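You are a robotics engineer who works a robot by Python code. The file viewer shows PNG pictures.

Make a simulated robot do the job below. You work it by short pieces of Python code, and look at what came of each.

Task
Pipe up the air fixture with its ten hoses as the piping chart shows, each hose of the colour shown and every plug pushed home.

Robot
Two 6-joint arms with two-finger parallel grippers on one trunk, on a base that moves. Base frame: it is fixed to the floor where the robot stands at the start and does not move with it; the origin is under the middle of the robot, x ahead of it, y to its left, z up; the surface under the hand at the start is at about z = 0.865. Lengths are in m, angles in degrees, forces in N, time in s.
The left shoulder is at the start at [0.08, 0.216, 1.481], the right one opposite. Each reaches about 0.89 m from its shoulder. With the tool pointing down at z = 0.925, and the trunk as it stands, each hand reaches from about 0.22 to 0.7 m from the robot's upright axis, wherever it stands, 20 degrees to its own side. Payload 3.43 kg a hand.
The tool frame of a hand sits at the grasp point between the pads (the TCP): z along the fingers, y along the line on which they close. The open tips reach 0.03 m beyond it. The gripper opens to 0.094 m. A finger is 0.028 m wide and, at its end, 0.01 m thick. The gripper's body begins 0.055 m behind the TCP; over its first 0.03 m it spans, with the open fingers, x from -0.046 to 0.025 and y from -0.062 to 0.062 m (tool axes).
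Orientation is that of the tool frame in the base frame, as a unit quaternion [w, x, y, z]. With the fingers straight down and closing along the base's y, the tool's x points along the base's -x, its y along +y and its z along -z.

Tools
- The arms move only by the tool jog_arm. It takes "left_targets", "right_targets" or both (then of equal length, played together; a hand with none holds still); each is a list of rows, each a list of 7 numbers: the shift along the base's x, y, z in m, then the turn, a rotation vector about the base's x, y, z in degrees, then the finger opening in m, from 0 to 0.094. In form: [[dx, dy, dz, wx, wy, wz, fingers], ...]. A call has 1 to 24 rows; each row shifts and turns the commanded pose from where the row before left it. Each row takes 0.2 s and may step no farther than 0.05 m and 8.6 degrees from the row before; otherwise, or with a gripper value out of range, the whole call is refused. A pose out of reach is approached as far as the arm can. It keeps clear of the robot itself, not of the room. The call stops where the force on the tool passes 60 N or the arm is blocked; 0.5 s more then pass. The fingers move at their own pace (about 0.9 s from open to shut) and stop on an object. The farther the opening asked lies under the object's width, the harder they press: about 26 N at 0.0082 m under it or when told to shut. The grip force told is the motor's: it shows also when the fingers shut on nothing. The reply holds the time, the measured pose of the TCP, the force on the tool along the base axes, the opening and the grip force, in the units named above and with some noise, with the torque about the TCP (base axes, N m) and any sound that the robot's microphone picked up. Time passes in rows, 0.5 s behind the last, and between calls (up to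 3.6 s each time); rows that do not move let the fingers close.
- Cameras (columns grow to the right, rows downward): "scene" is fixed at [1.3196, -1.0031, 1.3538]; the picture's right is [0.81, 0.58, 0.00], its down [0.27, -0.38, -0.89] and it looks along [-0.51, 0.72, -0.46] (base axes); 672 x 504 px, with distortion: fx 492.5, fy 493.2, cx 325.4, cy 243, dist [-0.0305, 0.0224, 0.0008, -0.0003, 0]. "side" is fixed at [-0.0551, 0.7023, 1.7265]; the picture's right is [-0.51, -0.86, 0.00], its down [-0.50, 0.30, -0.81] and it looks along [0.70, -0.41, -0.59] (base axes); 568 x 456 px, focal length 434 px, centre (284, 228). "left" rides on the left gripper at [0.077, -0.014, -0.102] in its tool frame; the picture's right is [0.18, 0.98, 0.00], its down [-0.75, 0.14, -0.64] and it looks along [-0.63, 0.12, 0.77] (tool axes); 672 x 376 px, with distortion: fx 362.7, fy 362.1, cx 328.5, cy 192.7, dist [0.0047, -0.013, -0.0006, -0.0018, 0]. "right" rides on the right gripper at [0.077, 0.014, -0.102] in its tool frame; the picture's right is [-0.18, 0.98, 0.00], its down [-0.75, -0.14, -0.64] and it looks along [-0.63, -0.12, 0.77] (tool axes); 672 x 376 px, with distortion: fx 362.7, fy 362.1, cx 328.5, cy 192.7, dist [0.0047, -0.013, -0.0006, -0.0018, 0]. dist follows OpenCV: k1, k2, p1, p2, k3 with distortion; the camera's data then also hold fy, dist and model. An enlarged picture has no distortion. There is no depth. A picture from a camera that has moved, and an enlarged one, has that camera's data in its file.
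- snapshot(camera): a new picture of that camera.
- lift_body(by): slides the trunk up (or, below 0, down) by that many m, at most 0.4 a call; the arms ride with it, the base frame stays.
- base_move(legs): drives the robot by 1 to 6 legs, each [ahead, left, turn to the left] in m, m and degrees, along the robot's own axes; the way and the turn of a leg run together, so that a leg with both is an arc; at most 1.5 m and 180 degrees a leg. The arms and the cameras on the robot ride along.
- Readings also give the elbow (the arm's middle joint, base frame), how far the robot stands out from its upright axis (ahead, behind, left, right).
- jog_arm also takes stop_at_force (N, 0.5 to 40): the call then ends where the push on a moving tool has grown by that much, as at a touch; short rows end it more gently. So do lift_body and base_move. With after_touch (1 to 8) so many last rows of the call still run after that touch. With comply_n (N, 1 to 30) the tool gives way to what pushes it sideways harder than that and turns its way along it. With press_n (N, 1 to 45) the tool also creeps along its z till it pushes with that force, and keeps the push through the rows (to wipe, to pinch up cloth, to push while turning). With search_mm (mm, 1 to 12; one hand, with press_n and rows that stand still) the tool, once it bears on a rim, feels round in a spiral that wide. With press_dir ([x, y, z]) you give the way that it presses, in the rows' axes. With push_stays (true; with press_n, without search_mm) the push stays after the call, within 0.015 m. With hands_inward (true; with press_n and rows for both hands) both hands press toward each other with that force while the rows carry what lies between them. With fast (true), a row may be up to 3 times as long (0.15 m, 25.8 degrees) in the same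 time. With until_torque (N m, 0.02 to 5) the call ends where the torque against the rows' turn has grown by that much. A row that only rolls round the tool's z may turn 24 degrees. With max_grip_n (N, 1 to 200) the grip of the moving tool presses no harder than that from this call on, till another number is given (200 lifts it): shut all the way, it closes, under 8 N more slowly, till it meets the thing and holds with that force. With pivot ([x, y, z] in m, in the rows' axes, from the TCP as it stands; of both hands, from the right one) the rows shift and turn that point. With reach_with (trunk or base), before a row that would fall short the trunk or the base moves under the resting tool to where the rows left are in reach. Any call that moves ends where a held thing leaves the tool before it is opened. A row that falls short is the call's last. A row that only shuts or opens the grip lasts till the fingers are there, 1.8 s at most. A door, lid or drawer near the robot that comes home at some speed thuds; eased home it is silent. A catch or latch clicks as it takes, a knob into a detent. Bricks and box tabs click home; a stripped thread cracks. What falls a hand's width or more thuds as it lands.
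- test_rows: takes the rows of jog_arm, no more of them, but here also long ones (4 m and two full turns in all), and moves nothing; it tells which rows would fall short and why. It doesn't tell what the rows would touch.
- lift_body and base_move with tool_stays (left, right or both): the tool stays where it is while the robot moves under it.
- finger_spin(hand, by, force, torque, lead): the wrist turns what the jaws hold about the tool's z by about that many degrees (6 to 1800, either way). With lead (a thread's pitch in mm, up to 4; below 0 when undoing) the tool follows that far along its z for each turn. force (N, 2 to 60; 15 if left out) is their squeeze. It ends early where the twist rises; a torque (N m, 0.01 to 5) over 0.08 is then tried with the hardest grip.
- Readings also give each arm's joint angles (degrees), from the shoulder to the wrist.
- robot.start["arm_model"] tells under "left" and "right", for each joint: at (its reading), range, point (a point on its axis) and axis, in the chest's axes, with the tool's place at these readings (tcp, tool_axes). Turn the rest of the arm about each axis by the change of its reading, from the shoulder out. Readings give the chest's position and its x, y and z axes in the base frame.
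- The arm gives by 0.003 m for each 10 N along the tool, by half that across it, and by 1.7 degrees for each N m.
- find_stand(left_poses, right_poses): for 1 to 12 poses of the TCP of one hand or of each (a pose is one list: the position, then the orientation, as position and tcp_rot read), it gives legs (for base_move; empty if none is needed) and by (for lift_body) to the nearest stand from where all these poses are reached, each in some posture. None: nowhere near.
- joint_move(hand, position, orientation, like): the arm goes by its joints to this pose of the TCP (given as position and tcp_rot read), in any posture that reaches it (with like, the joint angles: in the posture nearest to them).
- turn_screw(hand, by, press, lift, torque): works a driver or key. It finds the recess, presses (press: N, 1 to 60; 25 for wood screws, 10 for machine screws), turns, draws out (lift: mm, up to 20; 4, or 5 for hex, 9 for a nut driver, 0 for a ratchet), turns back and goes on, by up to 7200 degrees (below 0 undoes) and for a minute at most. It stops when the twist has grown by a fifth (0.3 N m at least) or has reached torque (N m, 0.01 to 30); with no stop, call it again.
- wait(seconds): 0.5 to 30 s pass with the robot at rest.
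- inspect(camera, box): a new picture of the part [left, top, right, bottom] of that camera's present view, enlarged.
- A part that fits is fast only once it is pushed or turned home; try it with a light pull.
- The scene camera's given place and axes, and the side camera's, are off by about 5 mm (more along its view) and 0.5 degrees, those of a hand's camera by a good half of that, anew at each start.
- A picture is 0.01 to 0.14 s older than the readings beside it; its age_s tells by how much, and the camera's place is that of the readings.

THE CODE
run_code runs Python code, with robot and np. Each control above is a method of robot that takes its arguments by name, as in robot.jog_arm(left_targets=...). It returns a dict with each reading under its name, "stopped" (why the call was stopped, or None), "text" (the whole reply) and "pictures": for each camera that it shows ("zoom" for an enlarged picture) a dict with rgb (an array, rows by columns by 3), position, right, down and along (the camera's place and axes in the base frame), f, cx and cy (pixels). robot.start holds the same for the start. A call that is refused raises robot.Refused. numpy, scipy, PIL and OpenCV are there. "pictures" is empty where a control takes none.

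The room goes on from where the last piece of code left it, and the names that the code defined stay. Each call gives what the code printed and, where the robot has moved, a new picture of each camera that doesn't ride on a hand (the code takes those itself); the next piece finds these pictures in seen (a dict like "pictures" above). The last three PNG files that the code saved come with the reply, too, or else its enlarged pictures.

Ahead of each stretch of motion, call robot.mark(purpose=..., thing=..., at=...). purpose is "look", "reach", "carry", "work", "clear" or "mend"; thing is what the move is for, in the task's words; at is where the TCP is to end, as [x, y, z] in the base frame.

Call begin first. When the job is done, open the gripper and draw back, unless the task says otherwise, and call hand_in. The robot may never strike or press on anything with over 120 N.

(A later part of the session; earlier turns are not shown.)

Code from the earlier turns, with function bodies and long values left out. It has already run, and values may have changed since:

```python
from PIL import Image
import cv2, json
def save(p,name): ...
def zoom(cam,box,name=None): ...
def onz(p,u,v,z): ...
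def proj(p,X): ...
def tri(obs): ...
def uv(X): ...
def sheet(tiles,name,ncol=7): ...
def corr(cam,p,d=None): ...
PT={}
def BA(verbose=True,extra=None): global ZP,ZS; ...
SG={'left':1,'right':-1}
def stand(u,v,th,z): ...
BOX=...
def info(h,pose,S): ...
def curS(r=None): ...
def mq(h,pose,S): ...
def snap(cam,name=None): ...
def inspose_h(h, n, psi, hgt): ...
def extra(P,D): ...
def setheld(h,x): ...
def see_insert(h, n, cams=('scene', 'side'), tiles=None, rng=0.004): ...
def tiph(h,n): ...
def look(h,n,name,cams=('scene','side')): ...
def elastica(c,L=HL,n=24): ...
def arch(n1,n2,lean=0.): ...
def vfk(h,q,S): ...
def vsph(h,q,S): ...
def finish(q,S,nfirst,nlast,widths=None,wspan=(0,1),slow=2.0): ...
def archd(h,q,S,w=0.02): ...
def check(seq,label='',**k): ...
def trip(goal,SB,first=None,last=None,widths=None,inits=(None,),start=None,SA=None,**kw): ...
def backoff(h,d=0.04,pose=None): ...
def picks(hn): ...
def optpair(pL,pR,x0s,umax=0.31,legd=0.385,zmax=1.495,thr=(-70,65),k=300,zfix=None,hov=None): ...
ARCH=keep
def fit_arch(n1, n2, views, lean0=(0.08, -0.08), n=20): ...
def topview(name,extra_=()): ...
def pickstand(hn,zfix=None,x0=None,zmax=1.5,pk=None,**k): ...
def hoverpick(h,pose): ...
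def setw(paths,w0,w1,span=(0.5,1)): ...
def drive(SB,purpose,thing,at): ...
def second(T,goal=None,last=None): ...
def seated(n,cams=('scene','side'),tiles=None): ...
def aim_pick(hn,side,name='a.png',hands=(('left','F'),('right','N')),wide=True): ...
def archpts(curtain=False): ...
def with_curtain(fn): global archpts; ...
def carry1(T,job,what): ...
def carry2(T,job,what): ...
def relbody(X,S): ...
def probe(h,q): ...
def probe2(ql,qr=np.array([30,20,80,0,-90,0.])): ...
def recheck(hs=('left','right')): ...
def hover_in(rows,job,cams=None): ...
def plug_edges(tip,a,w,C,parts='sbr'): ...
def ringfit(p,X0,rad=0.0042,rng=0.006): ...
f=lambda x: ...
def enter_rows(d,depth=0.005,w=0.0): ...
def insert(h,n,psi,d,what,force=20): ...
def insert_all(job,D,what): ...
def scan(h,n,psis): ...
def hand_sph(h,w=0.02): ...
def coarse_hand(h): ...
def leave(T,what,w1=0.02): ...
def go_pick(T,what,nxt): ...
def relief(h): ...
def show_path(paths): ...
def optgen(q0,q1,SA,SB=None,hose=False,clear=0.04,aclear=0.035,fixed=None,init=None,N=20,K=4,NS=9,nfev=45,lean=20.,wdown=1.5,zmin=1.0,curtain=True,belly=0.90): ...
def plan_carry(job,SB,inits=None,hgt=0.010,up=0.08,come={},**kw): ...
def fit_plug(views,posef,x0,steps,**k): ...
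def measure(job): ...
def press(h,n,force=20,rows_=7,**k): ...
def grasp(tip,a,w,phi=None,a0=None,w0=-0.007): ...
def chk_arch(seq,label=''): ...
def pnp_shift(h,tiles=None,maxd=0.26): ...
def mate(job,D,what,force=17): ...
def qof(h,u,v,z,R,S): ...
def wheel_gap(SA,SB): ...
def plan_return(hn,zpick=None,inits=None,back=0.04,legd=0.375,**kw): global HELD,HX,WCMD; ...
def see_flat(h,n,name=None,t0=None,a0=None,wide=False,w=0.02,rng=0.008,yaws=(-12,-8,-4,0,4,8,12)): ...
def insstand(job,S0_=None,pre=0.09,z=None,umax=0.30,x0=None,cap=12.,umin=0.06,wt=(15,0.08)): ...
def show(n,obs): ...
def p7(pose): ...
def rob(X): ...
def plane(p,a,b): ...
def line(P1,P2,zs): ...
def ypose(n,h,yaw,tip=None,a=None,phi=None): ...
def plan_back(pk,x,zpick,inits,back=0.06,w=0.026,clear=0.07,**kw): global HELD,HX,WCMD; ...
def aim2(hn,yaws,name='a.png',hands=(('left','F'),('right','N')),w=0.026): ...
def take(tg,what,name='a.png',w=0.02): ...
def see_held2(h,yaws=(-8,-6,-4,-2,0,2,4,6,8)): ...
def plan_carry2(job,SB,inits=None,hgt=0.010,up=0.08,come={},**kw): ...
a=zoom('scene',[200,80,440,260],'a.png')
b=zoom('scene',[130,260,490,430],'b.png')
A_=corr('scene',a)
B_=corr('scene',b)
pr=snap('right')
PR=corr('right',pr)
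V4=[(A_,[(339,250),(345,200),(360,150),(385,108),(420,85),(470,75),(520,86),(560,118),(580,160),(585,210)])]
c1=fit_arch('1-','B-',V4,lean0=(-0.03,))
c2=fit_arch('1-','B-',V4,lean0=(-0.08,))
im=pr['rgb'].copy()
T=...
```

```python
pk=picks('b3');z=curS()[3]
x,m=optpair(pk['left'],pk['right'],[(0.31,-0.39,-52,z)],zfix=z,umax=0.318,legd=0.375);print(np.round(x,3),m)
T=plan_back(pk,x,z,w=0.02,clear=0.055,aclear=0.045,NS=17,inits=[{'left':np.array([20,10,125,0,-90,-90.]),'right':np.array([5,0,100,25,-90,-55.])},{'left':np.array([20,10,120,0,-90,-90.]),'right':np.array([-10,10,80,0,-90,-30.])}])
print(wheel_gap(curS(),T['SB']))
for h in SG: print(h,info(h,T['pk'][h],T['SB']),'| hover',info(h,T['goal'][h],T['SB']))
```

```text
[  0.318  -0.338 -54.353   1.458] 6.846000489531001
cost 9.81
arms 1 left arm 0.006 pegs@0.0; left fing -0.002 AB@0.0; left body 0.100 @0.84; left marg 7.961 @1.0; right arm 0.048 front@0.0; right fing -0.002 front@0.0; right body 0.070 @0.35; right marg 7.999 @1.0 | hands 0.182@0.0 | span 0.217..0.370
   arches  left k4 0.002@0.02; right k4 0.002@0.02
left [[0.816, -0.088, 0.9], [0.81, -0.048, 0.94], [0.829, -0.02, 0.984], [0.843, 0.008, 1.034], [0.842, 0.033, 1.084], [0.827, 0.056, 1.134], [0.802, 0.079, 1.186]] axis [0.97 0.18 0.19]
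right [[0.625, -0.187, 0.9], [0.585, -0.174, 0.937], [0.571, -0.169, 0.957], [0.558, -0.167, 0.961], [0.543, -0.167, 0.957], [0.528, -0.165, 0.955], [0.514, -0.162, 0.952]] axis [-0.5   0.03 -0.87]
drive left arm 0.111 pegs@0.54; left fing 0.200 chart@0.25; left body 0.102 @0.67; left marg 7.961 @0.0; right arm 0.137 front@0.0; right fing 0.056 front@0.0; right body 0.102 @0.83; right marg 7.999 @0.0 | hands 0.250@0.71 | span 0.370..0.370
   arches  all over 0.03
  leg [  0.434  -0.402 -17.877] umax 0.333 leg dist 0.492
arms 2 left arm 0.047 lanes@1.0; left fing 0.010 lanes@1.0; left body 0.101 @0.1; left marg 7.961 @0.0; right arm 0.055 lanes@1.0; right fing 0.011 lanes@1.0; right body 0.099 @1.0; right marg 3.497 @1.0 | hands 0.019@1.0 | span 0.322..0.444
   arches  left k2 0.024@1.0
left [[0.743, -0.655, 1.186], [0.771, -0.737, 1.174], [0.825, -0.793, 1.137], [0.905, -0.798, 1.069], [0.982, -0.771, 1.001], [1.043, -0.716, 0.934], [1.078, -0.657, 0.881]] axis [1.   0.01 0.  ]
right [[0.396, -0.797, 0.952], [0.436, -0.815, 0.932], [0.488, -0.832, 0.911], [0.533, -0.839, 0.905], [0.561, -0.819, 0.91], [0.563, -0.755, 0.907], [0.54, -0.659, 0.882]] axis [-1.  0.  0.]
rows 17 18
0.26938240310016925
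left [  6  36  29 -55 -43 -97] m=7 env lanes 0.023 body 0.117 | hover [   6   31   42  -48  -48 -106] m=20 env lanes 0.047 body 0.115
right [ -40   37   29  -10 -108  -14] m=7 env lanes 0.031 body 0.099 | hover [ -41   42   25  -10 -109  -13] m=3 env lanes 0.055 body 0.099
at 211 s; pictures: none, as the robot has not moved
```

```python
T=plan_back(pk,(0.316,-0.362,-54),z,w=0.02,clear=0.05,aclear=0.04,NS=17,inits=[{'left':np.array([20,10,125,0,-90,-90.]),'right':np.array([5,0,100,25,-90,-55.])},{'left':np.array([20,10,120,0,-90,-90.]),'right':np.array([-30,0,90,0,-70,-20.])}])
for h in SG: print(h,info(h,T['pk'][h],T['SB']),'| hover',info(h,T['goal'][h],T['SB']))
for k in 'AB':
    for h in SG: print(k,h,np.round(T[k][h]['q'][::max(1,len(T[k][h]['q'])//6)]).astype(int).tolist())
```

```text
cost 5.97
arms 1 left arm 0.006 pegs@0.0; left fing -0.002 AB@0.0; left body 0.100 @0.8; left marg 7.983 @1.0; right arm 0.048 front@0.0; right fing -0.002 front@0.0; right body 0.075 @0.24; right marg 8.040 @1.0 | hands 0.182@0.0 | span 0.217..0.431
   arches  left k4 0.002@0.02; right k4 0.002@0.02
left [[0.816, -0.088, 0.9], [0.81, -0.052, 0.935], [0.816, -0.015, 0.971], [0.825, 0.024, 1.014], [0.831, 0.063, 1.063], [0.834, 0.099, 1.115], [0.832, 0.133, 1.173]] axis [0.89 0.45 0.01]
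right [[0.625, -0.187, 0.9], [0.589, -0.176, 0.933], [0.57, -0.174, 0.95], [0.554, -0.177, 0.956], [0.538, -0.184, 0.955], [0.523, -0.191, 0.953], [0.509, -0.197, 0.952]] axis [-0.71 -0.23 -0.67]
drive left arm 0.109 pegs@0.54; left fing 0.168 chart@0.33; left body 0.101 @0.71; left marg 7.983 @0.0; right arm 0.129 front@0.0; right fing 0.051 front@0.0; right body 0.103 @0.79; right marg 8.040 @0.0 | hands 0.213@0.96 | span 0.431..0.431
   arches  all over 0.03
  leg [  0.448  -0.421 -17.525] umax 0.332 leg dist 0.472
arms 2 left arm 0.047 lanes@1.0; left fing 0.010 lanes@1.0; left body 0.101 @0.0; left marg 7.983 @0.0; right arm 0.055 lanes@1.0; right fing 0.011 lanes@1.0; right body 0.098 @1.0; right marg 3.224 @1.0 | hands 0.015@1.0 | span 0.363..0.444
   arches  left k2 0.011@1.0
left [[0.788, -0.634, 1.173], [0.815, -0.695, 1.158], [0.872, -0.732, 1.119], [0.944, -0.739, 1.064], [1.008, -0.722, 1.002], [1.056, -0.689, 0.936], [1.078, -0.657, 0.881]] axis [1.   0.01 0.  ]
right [[0.381, -0.851, 0.952], [0.429, -0.86, 0.931], [0.487, -0.863, 0.911], [0.538, -0.853, 0.902], [0.565, -0.816, 0.902], [0.564, -0.744, 0.9], [0.54, -0.659, 0.882]] axis [-1.  0. -0.]
rows 15 15
left [   8   30   39  -50  -44 -104] m=17 env lanes 0.023 body 0.115 | hover [   8   27   49  -46  -49 -111] m=27 env lanes 0.047 body 0.114
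right [ -42   35   33   -8 -110  -12] m=5 env lanes 0.031 body 0.098 | hover [ -43   39   30   -8 -112  -11] m=3 env lanes 0.055 body 0.098
A left [[-8, 9, 83, 31, -55, -45], [-5, 4, 95, 30, -63, -44], [-7, 1, 108, 16, -70, -45], [-11, -2, 119, -1, -76, -49], [-17, -5, 128, -18, -79, -56], [-22, -9, 134, -35, -78, -64], [-27, -13, 139, -51, -75, -72]]
A right [[0, -13, 106, 20, -47, -26], [3, -19, 116, 21, -53, -27], [4, -17, 122, 17, -67, -29], [2, -13, 124, 11, -81, -31], [0, -9, 123, 4, -92, -34], [-2, -5, 121, -3, -101, -38], [-5, -2, 117, -10, -107, -41]]
B left [[-27, -13, 139, -51, -75, -73], [-26, 8, 122, -53, -92, -82], [-19, 20, 102, -48, -96, -90], [-11, 28, 83, -43, -91, -98], [-3, 31, 68, -40, -80, -104], [3, 30, 57, -41, -64, -108], [8, 27, 49, -45, -49, -111]]
B right [[-5, -2, 117, -10, -107, -41], [-11, 6, 104, -13, -107, -38], [-18, 17, 84, -16, -107, -35], [-22, 29, 62, -16, -106, -30], [-27, 39, 44, -14, -106, -25], [-33, 42, 32, -11, -109, -19], [-43, 40, 30, -8, -112, -12]]
at 211 s; pictures: none, as the robot has not moved
```

```python
ok=go_pick(T,'black hose (last one)','blue hose')
if ok: tg=aim_pick('b3',0.0012)
a=zoom('scene',[200,80,440,260],'b.png');b=zoom('side',[300,130,490,282],'c.png')
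```

```text
rows 15 every row is in reach
preload [[0.7, -1.3, 11.1], [0.3, 0.6, 13.9]]
forces [-0.6, 0.5, 1.1] [0.2, -0.1, -0.2] [] {'left': array([-2. , -1.4, -4. ]), 'right': array([-1.2,  1.1, -4.7])}
drive left arm 0.108 pegs@0.54; left fing 0.166 chart@0.33; left body 0.102 @0.5; left marg 8.900 @0.0; right arm 0.125 front@0.0; right fing 0.047 front@0.0; right body 0.103 @0.58; right marg 7.700 @0.0 | hands 0.206@0.25 | span 0.432..0.432
   arches  all over 0.03
  leg [  0.446  -0.421 -17.527] umax 0.332 leg dist 0.472
landed [  0.323  -0.364 -53.588   1.459] aim [  0.316  -0.362 -54.      1.458] None []
cost 4.3
arms left arm 0.047 lanes@1.0; left fing 0.010 lanes@1.0; left body 0.102 @0.02; left marg 8.619 @0.0; right arm 0.055 lanes@1.0; right fing 0.011 lanes@1.0; right body 0.098 @1.0; right marg 0.459 @1.0 | hands 0.015@1.0 | span 0.354..0.444
   arches  left k2 0.007@1.0
left [[0.794, -0.629, 1.169], [0.821, -0.694, 1.154], [0.879, -0.735, 1.113], [0.95, -0.744, 1.057], [1.015, -0.726, 0.996], [1.06, -0.689, 0.93], [1.078, -0.657, 0.881]] axis [ 1.    0.01 -0.  ]
right [[0.389, -0.848, 0.948], [0.44, -0.856, 0.926], [0.5, -0.859, 0.906], [0.552, -0.851, 0.897], [0.579, -0.815, 0.899], [0.572, -0.742, 0.899], [0.54, -0.659, 0.882]] axis [-1.  0. -0.]
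rows 15 every row is in reach
hover None [0.8, -0.2, -0.7] [-0.3, -0.3, 0.2]
left b3F seen off [ 0.7 -0.6  0. ] yaw -1.2 score 21.6
right b3N seen off [-1.3  0.4  0. ] yaw 0.0 score 21.9
at 223 s; pictures: scene, side, a.png, b.png, c.png
```

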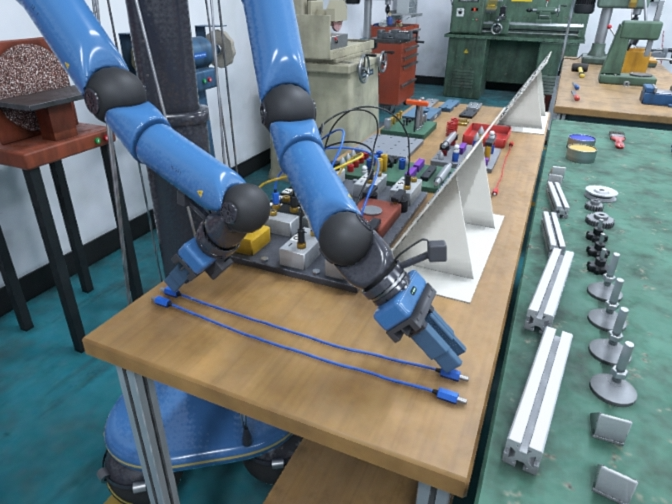

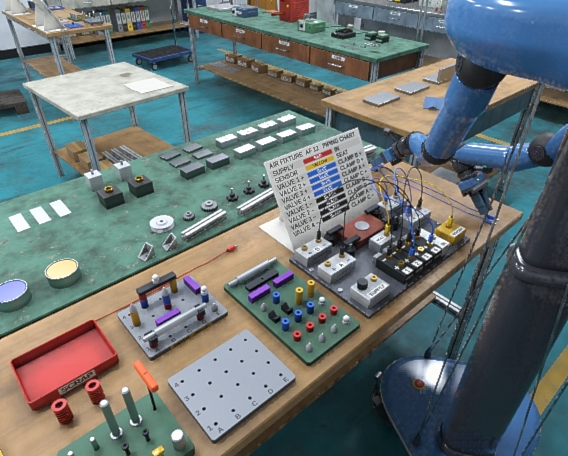

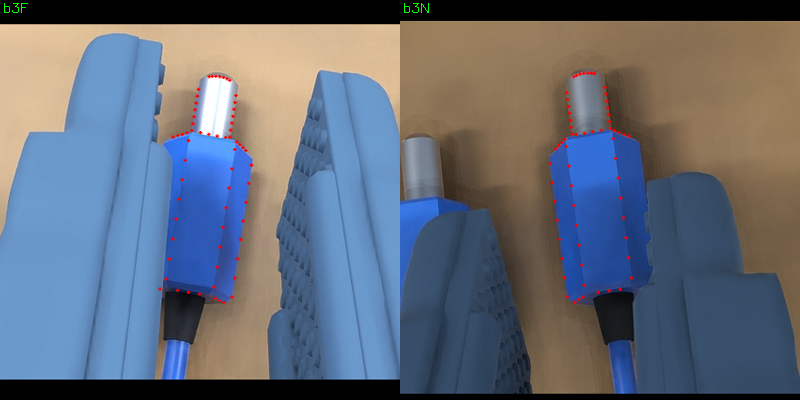

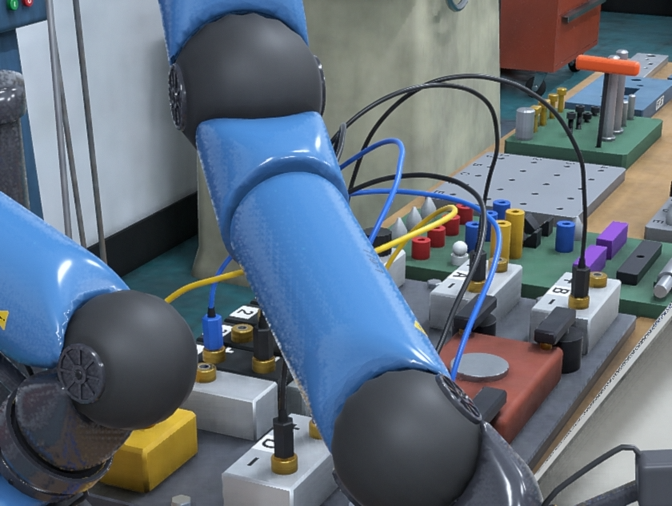

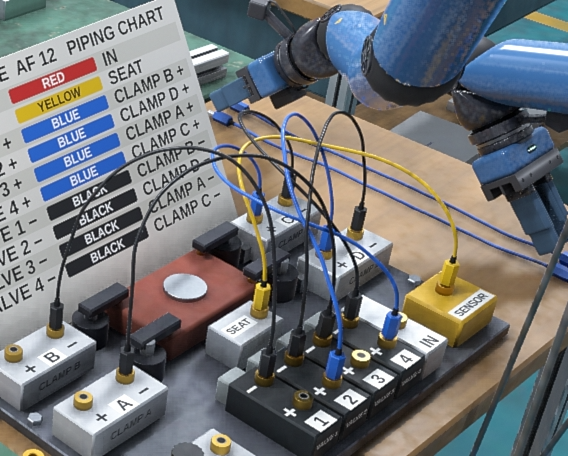

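```python
ok=take(tg,'blue hose');print(ok)
Bs=corr('side',b)
ARCH['k4']=fit_arch('1-','B-',V4+[(Bs,[(272,320),(273,250),(264,195),(245,168),(210,151),(165,147),(125,158),(92,190),(68,240),(58,285)])],lean0=(-0.03,))
ARCH['k3']=fit_arch('3-','A-',[(A_,[(318,240),(322,190),(345,125),(380,98),(420,85),(460,86),(490,105),(497,140),(490,190)]),(Bs,[(330,290),(330,240),(317,195),(290,166),(255,155),(210,161),(170,183),(144,222),(132,270),(127,330)])],lean0=(-0.03,))
topview('b.png')
```

```text
descend left arm 0.024 lanes@1.0; left fing -0.013 lanes@1.0; left body 0.114 @0.0; left marg 20.977 @1.0; right arm 0.031 lanes@1.0; right fing -0.013 lanes@0.98; right body 0.098 @0.14; right marg -1.342 @0.0 | hands 0.016@0.0 | span 0.447..0.468
   arches  left k2 0.005@0.0; left k2 0.006@0.2; left k2 0.012@0.82
rows 6 every row is in reach
down None {'left': array([-1.2,  0.3, -1.1]), 'right': array([ 2.3, -0.8,  0.9])} {'left': array([ 0.7, -1. ,  1.7]), 'right': array([ 0.9,  0.7, -0.9])} 1.4564
grip [(0.0143, 26.0, [-0.5, 0.0, 0.2]), (0.0147, 25.7, [0.7, 0.3, 0.9])]
left held: along -0.7 w -1.2 y -0.1 mm pitch 2.0 yaw -0.1 roll 1 score 23.1
right held: along 0.0 w -0.5 y -0.2 mm pitch 1.4 yaw 0.0 roll 1 score 23.8
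True
1- B- cost 30.7 [[0.623, -0.186, 0.949], [0.629, -0.19, 0.995], [0.643, -0.198, 1.039], [0.664, -0.206, 1.08], [0.698, -0.202, 1.111], [0.74, -0.183, 1.119], [0.779, -0.16, 1.107], [0.805, -0.135, 1.078], [0.815, -0.111, 1.039], [0.816, -0.094, 0.995], [0.814, -0.085, 0.949]]
3- A- cost 86.6 [[0.623, -0.282, 0.949], [0.641, -0.293, 0.99], [0.656, -0.293, 1.034], [0.662, -0.275, 1.077], [0.68, -0.244, 1.106], [0.708, -0.207, 1.115], [0.731, -0.168, 1.105], [0.742, -0.133, 1.077], [0.737, -0.108, 1.037], [0.726, -0.093, 0.994], [0.717, -0.085, 0.949]]
at 226 s; pictures: scene, side, a.png, b.png
```

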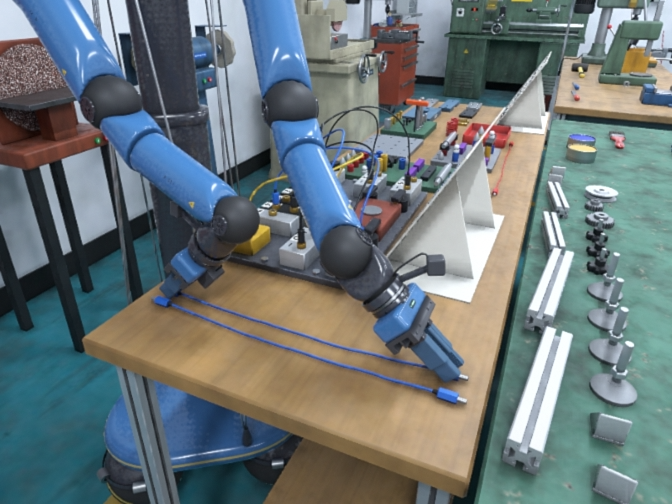

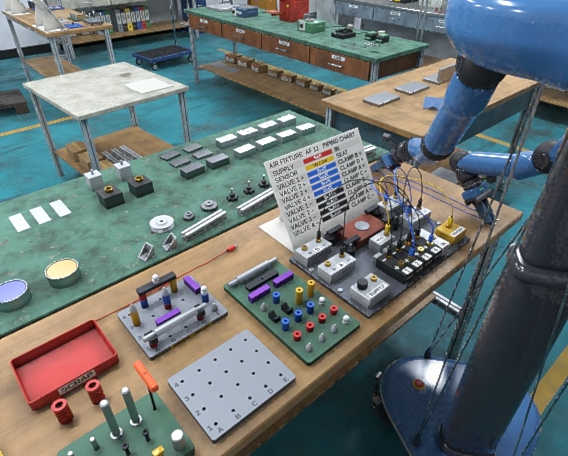

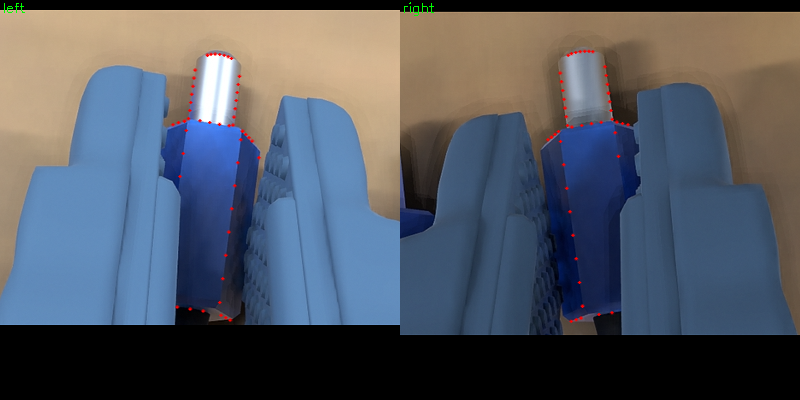

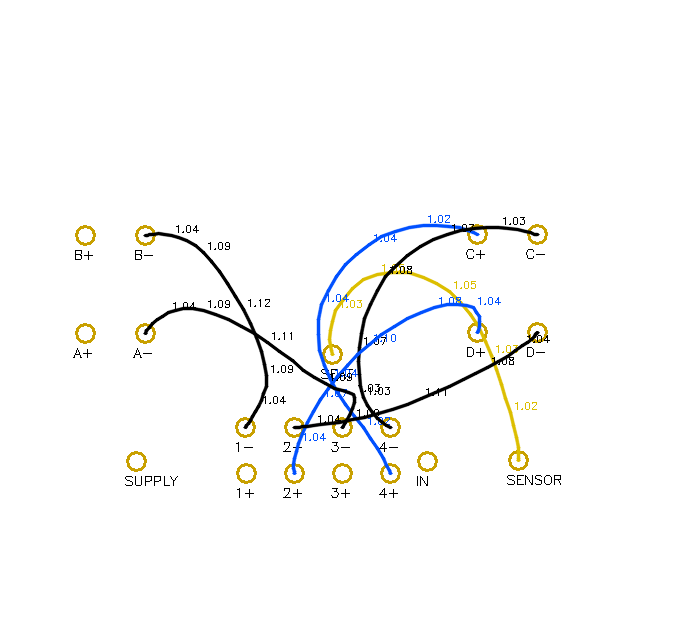

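```python
pa=corr('scene',zoom('scene',[345,130,457,214],'a.png'));pb=corr('side',zoom('side',[220,250,360,362],'b.png'))
for n,ps in (('B+',(-95,-80,-65)),('A+',(-95,-80,-65))):
    for p_ in ps:
        p,R=inspose_h('left',n,p_,-0.012);print(n,p_,'camera',np.round(uv(p+R@[0.086,-0.014,-0.113]),3))
```

```text
B+ -95 camera [0.815 0.139 0.967]
B+ -80 camera [0.772 0.134 0.967]
B+ -65 camera [0.732 0.118 0.967]
A+ -95 camera [0.717 0.139 0.967]
A+ -80 camera [0.674 0.134 0.967]
A+ -65 camera [0.634 0.118 0.967]
at 226 s; pictures: a.png, b.png
```

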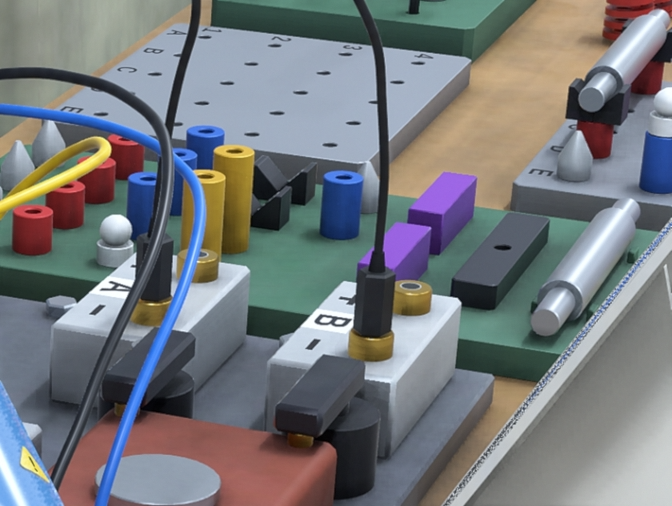

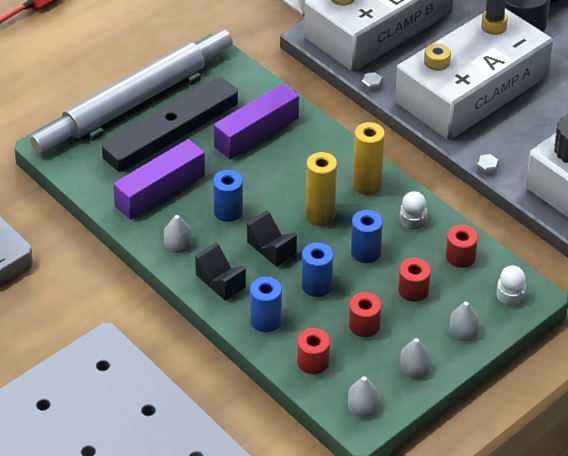

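```python
for n,o in dict(y1=[(pa,204,176),(pb,369,131)],y2=[(pa,234,151),(pb,321,162)],bl=[(pa,341,177),(pb,227,180)]).items():
    X,e=tri(o);print(n,np.round(uv(X),3),np.round(e*1000,1))
scan('left','B+',(-100,-85,-70,-55));scan('right','1+',(-45,-30,-15,0,15))
BOX['lanes']=([0.51,-0.72,0.85],[1.085,-0.68,0.866])
for job in ({'left':('B+',-80),'right':('1+',-15)},{'left':('B+',-70),'right':('1+',-5)}):
    Si=insstand(job,x0=([.15,.05,-.45],[.1,0,-.5],[.2,.1,-.4]),cap=15)
```

```text
y1 [0.685 0.073 0.916] [0.4 0.4]
y2 [0.685 0.117 0.916] [0.1 0.1]
bl [0.728 0.161 0.896] [0.6 0.6]
left B+ -100 {} pegs 0.02
left B+ -85 {} pegs 0.02
left B+ -70 {} pegs 0.02
left B+ -55 {'k4': 0.039} pegs 0.02
right 1+ -45 {'b2': 0.025, 'k4': 0.023} front 0.052
right 1+ -30 {'b2': 0.022, 'k4': 0.027} front 0.052
right 1+ -15 {'b2': 0.019, 'k4': 0.032} front 0.056
right 1+ 0 {'b2': 0.018, 'k4': 0.036} front 0.062
right 1+ 15 {'b2': 0.017, 'k2': 0.039, 'k4': 0.032} front 0.056
stand [  0.113   0.11  -53.593   1.456]
   left ('B+', -80) [ 49  16  76  41 -82 -78] m=33 env pegs 0.018 body 0.115 {}
   right ('1+', -15) [-46  11  81  -7 -45  10] m=16 env front 0.056 body 0.095 {'b2': np.float64(0.019)}
stand [  0.242   0.084 -53.571   1.456]
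   left ('B+', -70) [ 50  -9 106  39 -79 -68] m=36 env pegs 0.018 body 0.079 {}
   right ('1+', -5) [-41 -10 104   7 -47 -10] m=21 env front 0.060 body 0.102 {'b2': np.float64(0.019)}
at 226 s; pictures: none, as the robot has not moved
```

```python
job={'left':('B+',-80),'right':('1+',-10)}
Si=insstand(job,x0=([.15,.08,-.5],[.2,.1,-.45]),cap=18)
T=plan_carry(job,Si,come={'left':(0.025,0.035),'right':(0.025,0.035)},zmin=1.08,lean=18,clear=0.055,NS=17)
```

```text
stand [  0.069   0.114 -53.455   1.456]
   left ('B+', -80) [ 48  24  64  42 -78 -80] m=37 env pegs 0.018 body 0.119 {}
   right ('1+', -10) [-44  18  70  -1 -41   1] m=18 env front 0.058 body 0.097 {'b2': np.float64(0.019)}
cost 4.96
arms 1 left arm 0.028 lanes@0.0; left fing 0.005 table@0.0; left body 0.114 @0.1; left marg 7.996 @1.0; right arm 0.034 lanes@0.0; right fing 0.003 table@0.0; right body 0.092 @0.86; right marg -1.635 @0.12 | hands 0.024@0.12 | span 0.373..0.467
   arches  left k2 0.002@0.12; left k2 0.011@0.2
left [[1.077, -0.658, 0.859], [1.099, -0.647, 0.904], [1.153, -0.613, 0.952], [1.179, -0.584, 0.998], [1.182, -0.559, 1.046], [1.173, -0.537, 1.101], [1.158, -0.501, 1.183]] axis [ 0.13  0.3  -0.95]
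right [[0.516, -0.657, 0.857], [0.557, -0.66, 0.891], [0.636, -0.676, 0.921], [0.704, -0.692, 0.951], [0.746, -0.697, 0.999], [0.772, -0.694, 1.059], [0.809, -0.688, 1.147]] axis [-0.39  0.12 -0.91]
drive left arm 0.119 chart@0.0; left fing 0.055 chart@0.67; left body 0.129 @0.0; left marg 7.996 @0.0; right arm 0.256 chart@0.17; right fing 0.212 headsR@0.58; right body 0.093 @0.25; right marg 8.114 @0.0 | hands 0.151@0.12 | span 0.373..0.373
   arches  all over 0.03
  leg [-0.537  0.081  0.138] umax 0.323 leg dist 0.466
arms 2 left arm 0.040 pegs@1.0; left fing 0.008 AB@1.0; left body 0.119 @0.84; left marg 7.996 @0.0; right arm 0.078 front@1.0; right fing 0.008 front@1.0; right body 0.093 @0.1; right marg 8.114 @0.0 | hands 0.151@0.0 | span 0.287..0.373
   arches  right b2 0.028@1.0
left [[0.905, -0.019, 1.183], [0.885, -0.012, 1.152], [0.86, -0.003, 1.103], [0.839, 0.0, 1.045], [0.82, -0.0, 0.987], [0.812, -0.009, 0.947], [0.814, -0.025, 0.923]] axis [ 0.  0. -1.]
right [[0.556, -0.207, 1.147], [0.555, -0.205, 1.12], [0.554, -0.2, 1.076], [0.554, -0.193, 1.028], [0.553, -0.186, 0.981], [0.56, -0.183, 0.947], [0.577, -0.186, 0.923]] axis [ 0. -0. -1.]
rows 18 10
at 226 s; pictures: none, as the robot has not moved
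```

```python
z=curS()[3]
for x in ((0.24,0.10,-53.6),(0.24,0.12,-50),(0.27,0.12,-50),(0.27,0.15,-45)):
    S=stand(*x,z);print(x,[info(h,inspose_h(h,n,p,-0.012),S) for h,(n,p) in job.items()],[round(mq(h,backoff(h,0.09,inspose_h(h,n,p,0.02)),S)) for h,(n,p) in job.items()])
Si=stand(0.25,0.12,-50,z)
T=plan_carry(job,Si,come={'left':(0.025,0.035),'right':(0.025,0.035)},zmin=1.08,lean=18,clear=0.06,NS=17)
```

```text
(0.24, 0.1, -53.6) ['[ 49  -5 102  41 -85 -74] m=30 env pegs 0.018 body 0.102', '[-41  -9 104   2 -47  -3] m=21 env front 0.058 body 0.102'] [10, 19]
(0.24, 0.12, -50) ['[ 39  -3 100  40 -81 -70] m=34 env pegs 0.018 body 0.103', '[-35 -11 105   5 -47  -7] m=27 env front 0.058 body 0.102'] [14, 18]
(0.27, 0.12, -50) ['[ 38  -8 105  40 -81 -69] m=34 env pegs 0.018 body 0.089', '[-33 -15 109   7 -47 -10] m=29 env front 0.058 body 0.102'] [14, 14]
(0.27, 0.15, -45) ['[ 25  -5 101  37 -76 -63] m=39 env pegs 0.018 body 0.102', '[-22 -17 110  13 -47 -18] m=37 env front 0.058 body 0.100'] [19, 13]
cost 47.19
arms 1 left arm 0.028 lanes@0.0; left fing 0.005 table@0.0; left body 0.047 @0.78; left marg 3.529 @0.76; right arm 0.034 lanes@0.0; right fing 0.003 table@0.0; right body 0.093 @1.0; right marg -1.789 @0.08 | hands 0.025@0.06 | span 0.211..0.467
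   arches  left k2 0.002@0.08; left k2 0.015@0.8; left k2 0.016@0.82
left [[1.077, -0.658, 0.859], [1.074, -0.672, 0.987], [0.946, -0.682, 1.103], [0.81, -0.63, 1.107], [0.86, -0.486, 1.063], [0.902, -0.368, 1.08], [0.904, -0.226, 1.123]] axis [ 0.57  0.24 -0.79]
right [[0.516, -0.657, 0.857], [0.586, -0.722, 0.91], [0.637, -0.776, 0.912], [0.6, -0.71, 0.934], [0.568, -0.604, 0.984], [0.559, -0.529, 1.028], [0.544, -0.45, 1.079]] axis [-0.35  0.15 -0.92]
drive left arm 0.122 pegs@0.71; left fing 0.077 chart@0.0; left body 0.069 @0.12; left marg 7.861 @0.0; right arm 0.235 front@0.08; right fing 0.158 pegs@0.96; right body 0.093 @0.12; right marg 7.757 @0.0 | hands 0.047@0.83 | span 0.388..0.388
   arches  left k2 0.027@0.0
  leg [-0.427  0.243  3.593] umax 0.323 leg dist 0.466
arms 2 left arm 0.040 pegs@1.0; left fing 0.008 AB@1.0; left body 0.065 @0.14; left marg 7.861 @0.0; right arm 0.078 front@1.0; right fing 0.008 front@1.0; right body 0.093 @0.0; right marg 7.757 @0.0 | hands 0.050@0.0 | span 0.287..0.388
   arches  right b2 0.028@1.0
left [[0.821, 0.296, 1.123], [0.835, 0.233, 1.09], [0.841, 0.169, 1.059], [0.837, 0.104, 1.026], [0.825, 0.042, 0.99], [0.812, -0.004, 0.952], [0.814, -0.025, 0.923]] axis [ 0. -0. -1.]
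right [[0.476, 0.05, 1.079], [0.499, 0.011, 1.048], [0.517, -0.035, 1.02], [0.532, -0.086, 0.995], [0.545, -0.14, 0.973], [0.557, -0.181, 0.951], [0.577, -0.186, 0.923]] axis [-0.  0. -1.]
rows 27 11
at 226 s; pictures: none, as the robot has not moved
```

```python
BOX['green']=([1.13,-2,0],[2,2,0.91])
Ts=[]
for x in ((0.07,0.114,-53.5),(0.13,0.12,-52)):
    Si=stand(*x,z);Ts.append(plan_carry(job,Si,come={'left':(0.025,0.035),'right':(0.025,0.035)},zmin=1.10,lean=15,clear=0.07,NS=19,up=0.2));print('-----')
```

```text
cost 4.4
arms 1 left arm 0.028 lanes@0.0; left fing 0.005 table@0.0; left body 0.114 @0.12; left marg 7.998 @1.0; right arm 0.034 lanes@0.0; right fing 0.003 table@0.0; right body 0.097 @1.0; right marg -1.630 @0.12 | hands 0.024@0.14 | span 0.323..0.467
   arches  left k2 0.003@0.12; left k2 0.008@0.2
left [[1.077, -0.658, 0.859], [1.087, -0.656, 0.906], [1.119, -0.646, 0.987], [1.137, -0.635, 1.056], [1.137, -0.629, 1.107], [1.133, -0.626, 1.15], [1.128, -0.624, 1.198]] axis [ 0.26  0.28 -0.92]
right [[0.516, -0.657, 0.857], [0.547, -0.655, 0.886], [0.635, -0.651, 0.924], [0.72, -0.653, 0.965], [0.763, -0.658, 1.006], [0.77, -0.662, 1.053], [0.762, -0.665, 1.114]] axis [-0.28  0.21 -0.94]
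drive left arm 0.144 chart@0.0; left fing 0.070 chart@0.54; left body 0.130 @0.12; left marg 7.998 @0.0; right arm 0.231 front@0.04; right fing 0.190 headsR@0.5; right body 0.097 @0.17; right marg 10.560 @0.0 | hands 0.153@0.42 | span 0.353..0.353
   arches  all over 0.03
  leg [-0.536  0.082  0.093] umax 0.323 leg dist 0.466
arms 2 left arm 0.040 pegs@1.0; left fing 0.008 AB@1.0; left body 0.119 @0.84; left marg 7.998 @0.0; right arm 0.078 front@1.0; right fing 0.008 front@1.0; right body 0.096 @0.31; right marg 10.560 @0.0 | hands 0.153@0.0 | span 0.287..0.353
   arches  right b2 0.028@1.0
left [[0.876, -0.143, 1.198], [0.864, -0.112, 1.144], [0.851, -0.081, 1.091], [0.836, -0.05, 1.039], [0.82, -0.019, 0.988], [0.812, -0.009, 0.948], [0.814, -0.025, 0.923]] axis [-0. -0. -1.]
right [[0.509, -0.185, 1.114], [0.521, -0.185, 1.08], [0.531, -0.185, 1.045], [0.54, -0.184, 1.011], [0.548, -0.183, 0.977], [0.56, -0.183, 0.947], [0.577, -0.186, 0.923]] axis [-0. -0. -1.]
rows 16 10
-----
cost 7.1
arms 1 left arm 0.028 lanes@0.0; left fing 0.005 table@0.0; left body 0.114 @0.1; left marg 7.984 @1.0; right arm 0.034 lanes@0.0; right fing 0.003 table@0.0; right body 0.088 @1.0; right marg -1.879 @0.12 | hands 0.023@0.12 | span 0.311..0.467
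   arches  left k2 0.002@0.1; left k2 0.010@0.2
left [[1.077, -0.658, 0.859], [1.086, -0.648, 0.909], [1.097, -0.625, 0.964], [1.101, -0.588, 1.017], [1.104, -0.548, 1.064], [1.116, -0.498, 1.115], [1.148, -0.428, 1.199]] axis [ 0.17  0.09 -0.98]
right [[0.516, -0.657, 0.857], [0.556, -0.652, 0.885], [0.641, -0.638, 0.909], [0.725, -0.62, 0.955], [0.741, -0.604, 1.009], [0.747, -0.577, 1.065], [0.782, -0.522, 1.147]] axis [-0.22  0.11 -0.97]
drive left arm 0.111 chart@0.0; left fing 0.071 chart@0.79; left body 0.128 @0.0; left marg 7.984 @0.0; right arm 0.221 front@0.04; right fing 0.208 chart@0.0; right body 0.088 @0.21; right marg 8.009 @0.0 | hands 0.133@0.08 | span 0.365..0.365
   arches  all over 0.03
  leg [-0.503  0.14   1.593] umax 0.323 leg dist 0.466
arms 2 left arm 0.040 pegs@1.0; left fing 0.008 AB@1.0; left body 0.113 @0.86; left marg 7.984 @0.0; right arm 0.078 front@1.0; right fing 0.008 front@1.0; right body 0.088 @0.0; right marg 8.009 @0.0 | hands 0.133@0.0 | span 0.287..0.365
   arches  right b2 0.028@1.0
left [[0.957, 0.081, 1.199], [0.904, 0.065, 1.166], [0.865, 0.046, 1.117], [0.841, 0.025, 1.06], [0.823, 0.009, 1.0], [0.812, -0.006, 0.951], [0.814, -0.025, 0.923]] axis [ 0. -0. -1.]
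right [[0.593, -0.024, 1.147], [0.572, -0.069, 1.116], [0.556, -0.115, 1.076], [0.553, -0.147, 1.033], [0.553, -0.17, 0.989], [0.558, -0.182, 0.95], [0.577, -0.186, 0.923]] axis [ 0. -0. -1.]
rows 19 11
-----
at 226 s; pictures: none, as the robot has not moved
```

```python
Si=stand(0.08,0.19,-53.5,z);print([info(h,inspose_h(h,n,p,-0.012),Si) for h,(n,p) in job.items()])
T=plan_carry(job,Si,come={'left':(0.03,0.035),'right':(0.025,0.035)},zmin=1.10,lean=15,clear=0.07,NS=19,up=0.2)
```

```text
['[ 40  24  63  40 -72 -74] m=41 env pegs 0.018 body 0.119', '[-35  20  68  10 -41 -13] m=27 env front 0.058 body 0.101']
cost 5.19
arms 1 left arm 0.028 lanes@0.0; left fing 0.005 table@0.0; left body 0.114 @0.1; left marg 7.992 @1.0; right arm 0.034 lanes@0.0; right fing 0.003 table@0.0; right body 0.097 @0.53; right marg -1.709 @0.12 | hands 0.023@0.12 | span 0.319..0.467
   arches  left k2 0.002@0.12; left k2 0.008@0.2
left [[1.077, -0.658, 0.859], [1.09, -0.651, 0.914], [1.115, -0.632, 0.986], [1.129, -0.607, 1.051], [1.136, -0.58, 1.103], [1.142, -0.558, 1.145], [1.156, -0.53, 1.197]] axis [ 0.09  0.24 -0.97]
right [[0.516, -0.657, 0.857], [0.555, -0.654, 0.889], [0.636, -0.653, 0.925], [0.718, -0.666, 0.968], [0.78, -0.694, 1.016], [0.822, -0.729, 1.064], [0.867, -0.77, 1.129]] axis [-0.36  0.02 -0.93]
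drive left arm 0.126 chart@0.0; left fing 0.069 chart@0.67; left body 0.130 @0.58; left marg 7.992 @0.0; right arm 0.252 chart@0.33; right fing 0.190 headsR@0.71; right body 0.100 @0.33; right marg 25.057 @0.0 | hands 0.247@0.42 | span 0.360..0.360
   arches  all over 0.03
  leg [-0.591  0.135  0.093] umax 0.323 leg dist 0.466
arms 2 left arm 0.040 pegs@1.0; left fing 0.008 AB@1.0; left body 0.118 @0.82; left marg 7.992 @0.0; right arm 0.078 front@1.0; right fing 0.008 front@1.0; right body 0.100 @0.0; right marg 25.057 @0.0 | hands 0.247@0.0 | span 0.287..0.360
   arches  right b2 0.028@1.0
left [[0.913, 0.027, 1.197], [0.888, 0.03, 1.165], [0.859, 0.029, 1.112], [0.838, 0.021, 1.052], [0.82, 0.01, 0.991], [0.811, -0.005, 0.947], [0.814, -0.025, 0.923]] axis [ 0. -0. -1.]
right [[0.625, -0.214, 1.129], [0.615, -0.212, 1.097], [0.599, -0.202, 1.056], [0.579, -0.191, 1.017], [0.562, -0.185, 0.979], [0.56, -0.183, 0.947], [0.577, -0.186, 0.923]] axis [ 0. -0. -1.]
rows 18 10
at 226 s; pictures: none, as the robot has not moved
```

```python
T=plan_carry(job,Si,come={'left':(0.03,0.035),'right':(0.025,0.035)},zmin=1.135,lean=15,clear=0.07,aclear=0.045,NS=19,up=0.2)
```

```text
cost 5.72
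arms 1 left arm 0.028 lanes@0.0; left fing 0.005 table@0.0; left body 0.114 @0.1; left marg 7.990 @1.0; right arm 0.034 lanes@0.0; right fing 0.003 table@0.0; right body 0.096 @0.65; right marg -1.800 @0.12 | hands 0.023@0.12 | span 0.306..0.467
   arches  left k2 0.002@0.12; left k2 0.008@0.2
left [[1.077, -0.658, 0.859], [1.088, -0.652, 0.909], [1.106, -0.639, 0.969], [1.114, -0.619, 1.03], [1.118, -0.586, 1.095], [1.12, -0.563, 1.143], [1.135, -0.537, 1.197]] axis [ 0.14  0.12 -0.98]
right [[0.516, -0.657, 0.857], [0.55, -0.654, 0.887], [0.618, -0.647, 0.915], [0.694, -0.645, 0.951], [0.767, -0.659, 1.006], [0.791, -0.678, 1.072], [0.805, -0.697, 1.158]] axis [-0.34  0.09 -0.94]
drive left arm 0.117 chart@0.0; left fing 0.069 chart@0.58; left body 0.129 @0.58; left marg 7.990 @0.0; right arm 0.254 front@0.12; right fing 0.220 headsR@0.54; right body 0.098 @0.33; right marg 9.847 @0.0 | hands 0.215@0.96 | span 0.348..0.348
   arches  all over 0.03
  leg [-0.591  0.135  0.093] umax 0.323 leg dist 0.466
arms 2 left arm 0.040 pegs@1.0; left fing 0.008 AB@1.0; left body 0.118 @0.82; left marg 7.990 @0.0; right arm 0.078 front@1.0; right fing 0.008 front@1.0; right body 0.098 @0.0; right marg 9.847 @0.0 | hands 0.215@0.0 | span 0.287..0.348
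   arches  right b2 0.028@1.0
left [[0.892, 0.02, 1.197], [0.871, 0.021, 1.171], [0.849, 0.022, 1.117], [0.833, 0.017, 1.054], [0.818, 0.009, 0.992], [0.811, -0.005, 0.947], [0.814, -0.025, 0.923]] axis [ 0. -0. -1.]
right [[0.563, -0.14, 1.158], [0.564, -0.153, 1.126], [0.563, -0.168, 1.076], [0.559, -0.178, 1.026], [0.555, -0.181, 0.982], [0.56, -0.183, 0.947], [0.577, -0.186, 0.923]] axis [ 0. -0. -1.]
rows 18 10
at 226 s; pictures: none, as the robot has not moved
```

```python
what='blue hose'
ok=carry1(T,job,what) and carry2(T,job,what)
sheet(recheck(),'a.png',2)
zoom('scene',[200,0,480,210],'b.png');zoom('scene',[130,260,490,430],'c.png')
```

```text
rows 18 every row is in reach
lifted None [(0.0143, [0.2, -0.2, -0.1]), (0.0147, [0.9, -0.5, -0.7])] []
drive left arm 0.116 chart@0.0; left fing 0.067 chart@0.58; left body 0.129 @0.0; left marg 8.700 @0.0; right arm 0.253 front@0.12; right fing 0.218 headsR@0.54; right body 0.098 @0.42; right marg 10.500 @0.0 | hands 0.217@0.38 | span 0.351..0.351
   arches  all over 0.03
  leg [-0.591  0.135  0.093] umax 0.323 leg dist 0.466
landed [  0.086   0.184 -53.503   1.458] aim [  0.08    0.19  -53.5     1.456] None []
left held: along -0.5 w -1.5 y -0.0 mm pitch 5.4 yaw 0.1 roll 0 score 22.5
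right held: along 0.9 w 0.3 y -0.3 mm pitch -1.6 yaw 0.1 roll 3 score 22.3
at 234 s; pictures: scene, side, a.png, b.png, c.png
```

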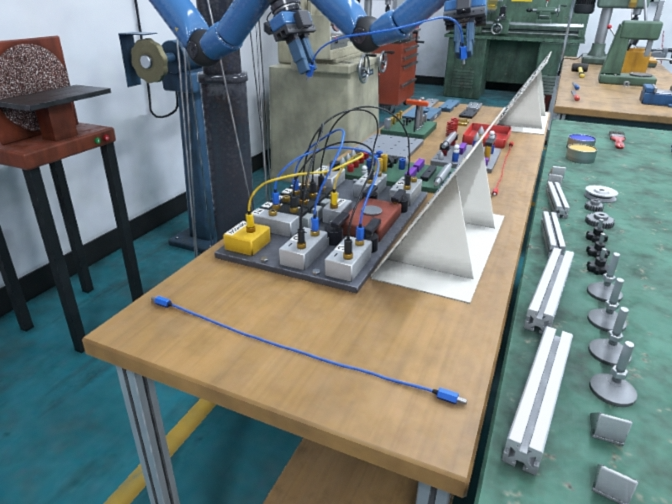

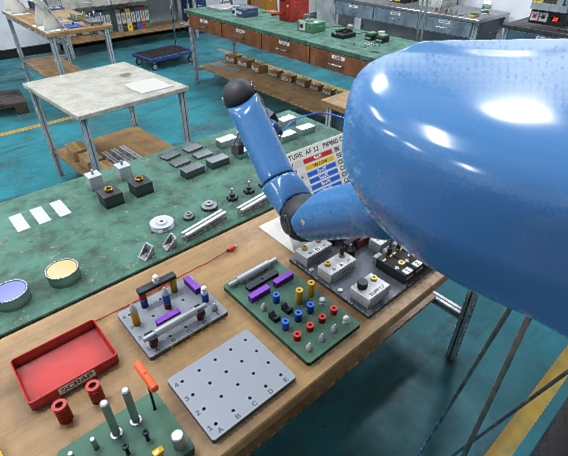

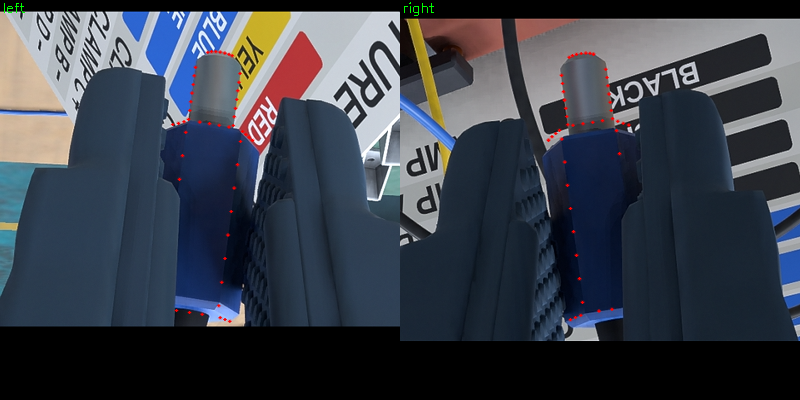

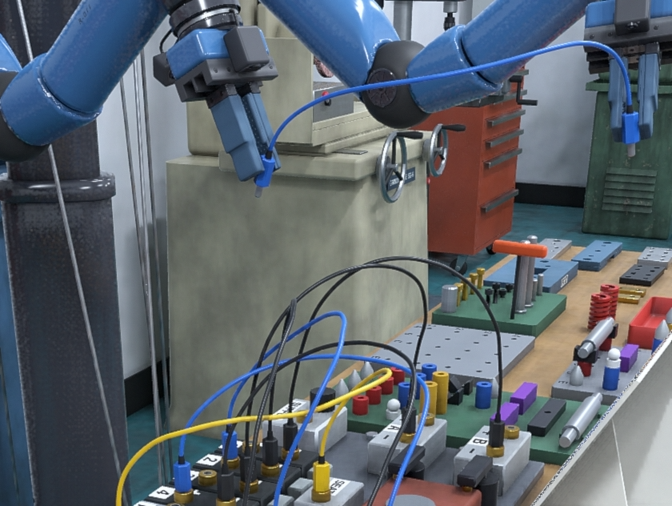

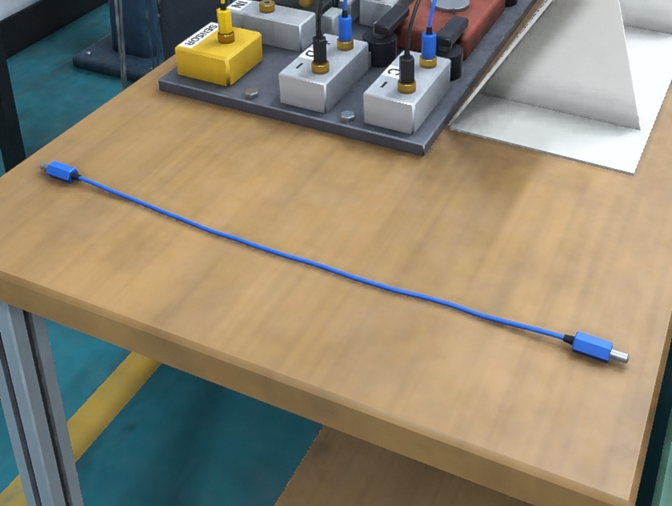

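```python
rows=second(T)
if rows is not None: D=hover_in(rows,job)
```

```text
cost 0.53
arms left arm 0.040 pegs@1.0; left fing 0.008 AB@1.0; left body 0.117 @0.8; left marg 8.342 @0.0; right arm 0.078 front@1.0; right fing 0.008 front@1.0; right body 0.098 @0.0; right marg 10.296 @0.0 | hands 0.217@0.0 | span 0.287..0.349
   arches  right b2 0.028@1.0
left [[0.9, 0.014, 1.197], [0.882, 0.011, 1.141], [0.862, 0.009, 1.086], [0.841, 0.007, 1.032], [0.819, 0.004, 0.98], [0.811, -0.007, 0.945], [0.814, -0.025, 0.923]] axis [ 0. -0. -1.]
right [[0.57, -0.149, 1.158], [0.57, -0.158, 1.111], [0.567, -0.166, 1.064], [0.562, -0.173, 1.019], [0.556, -0.179, 0.976], [0.562, -0.184, 0.945], [0.577, -0.186, 0.923]] axis [ 0. -0. -1.]
rows 10 every row is in reach
hover None [(0.0143, [0.4, 0.9, 0.3]), (0.0147, [0.8, -0.3, 0.4])] []
   outline fit [1. 1.] -> [0. 0.] 0.0
left B+ left: ring 0.81 [ 0.4 -0.4] plug 19 [-0.   0.2] ok | scene: ring 0.94 [-0.2  0.2] plug 22 [-0.1  0.2] ok | side: ring 0.09 [0. 0.] plug 0 [0. 0.] NO 
   tip-socket (u,v,z) mm [ 0.87 -0.63 10.63] sd [0.27 0.82 0.34] by readings [ 0.9 -0.4 10.8] resid 0.4
   outline fit [0.  0.2] -> [-0.1 -0.4] 20.7
   outline fit [1. 1.] -> [-2.9  1.1] 1.9
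right 1+ right: ring 0.84 [0.8 0.4] plug 21 [0.2 0.1] ok | scene: ring 0.79 [0. 0.] plug 19 [-1.2 -1.3] ok | side: ring 0.19 [0. 0.] plug 0 [0. 0.] NO 
   tip-socket (u,v,z) mm [-3.84  2.7  11.23] sd [0.43 0.26 0.32] by readings [-2.3  2.5 10.4] resid 0.7
at 237 s; pictures: scene, side, a.png, b.png, c.png
```

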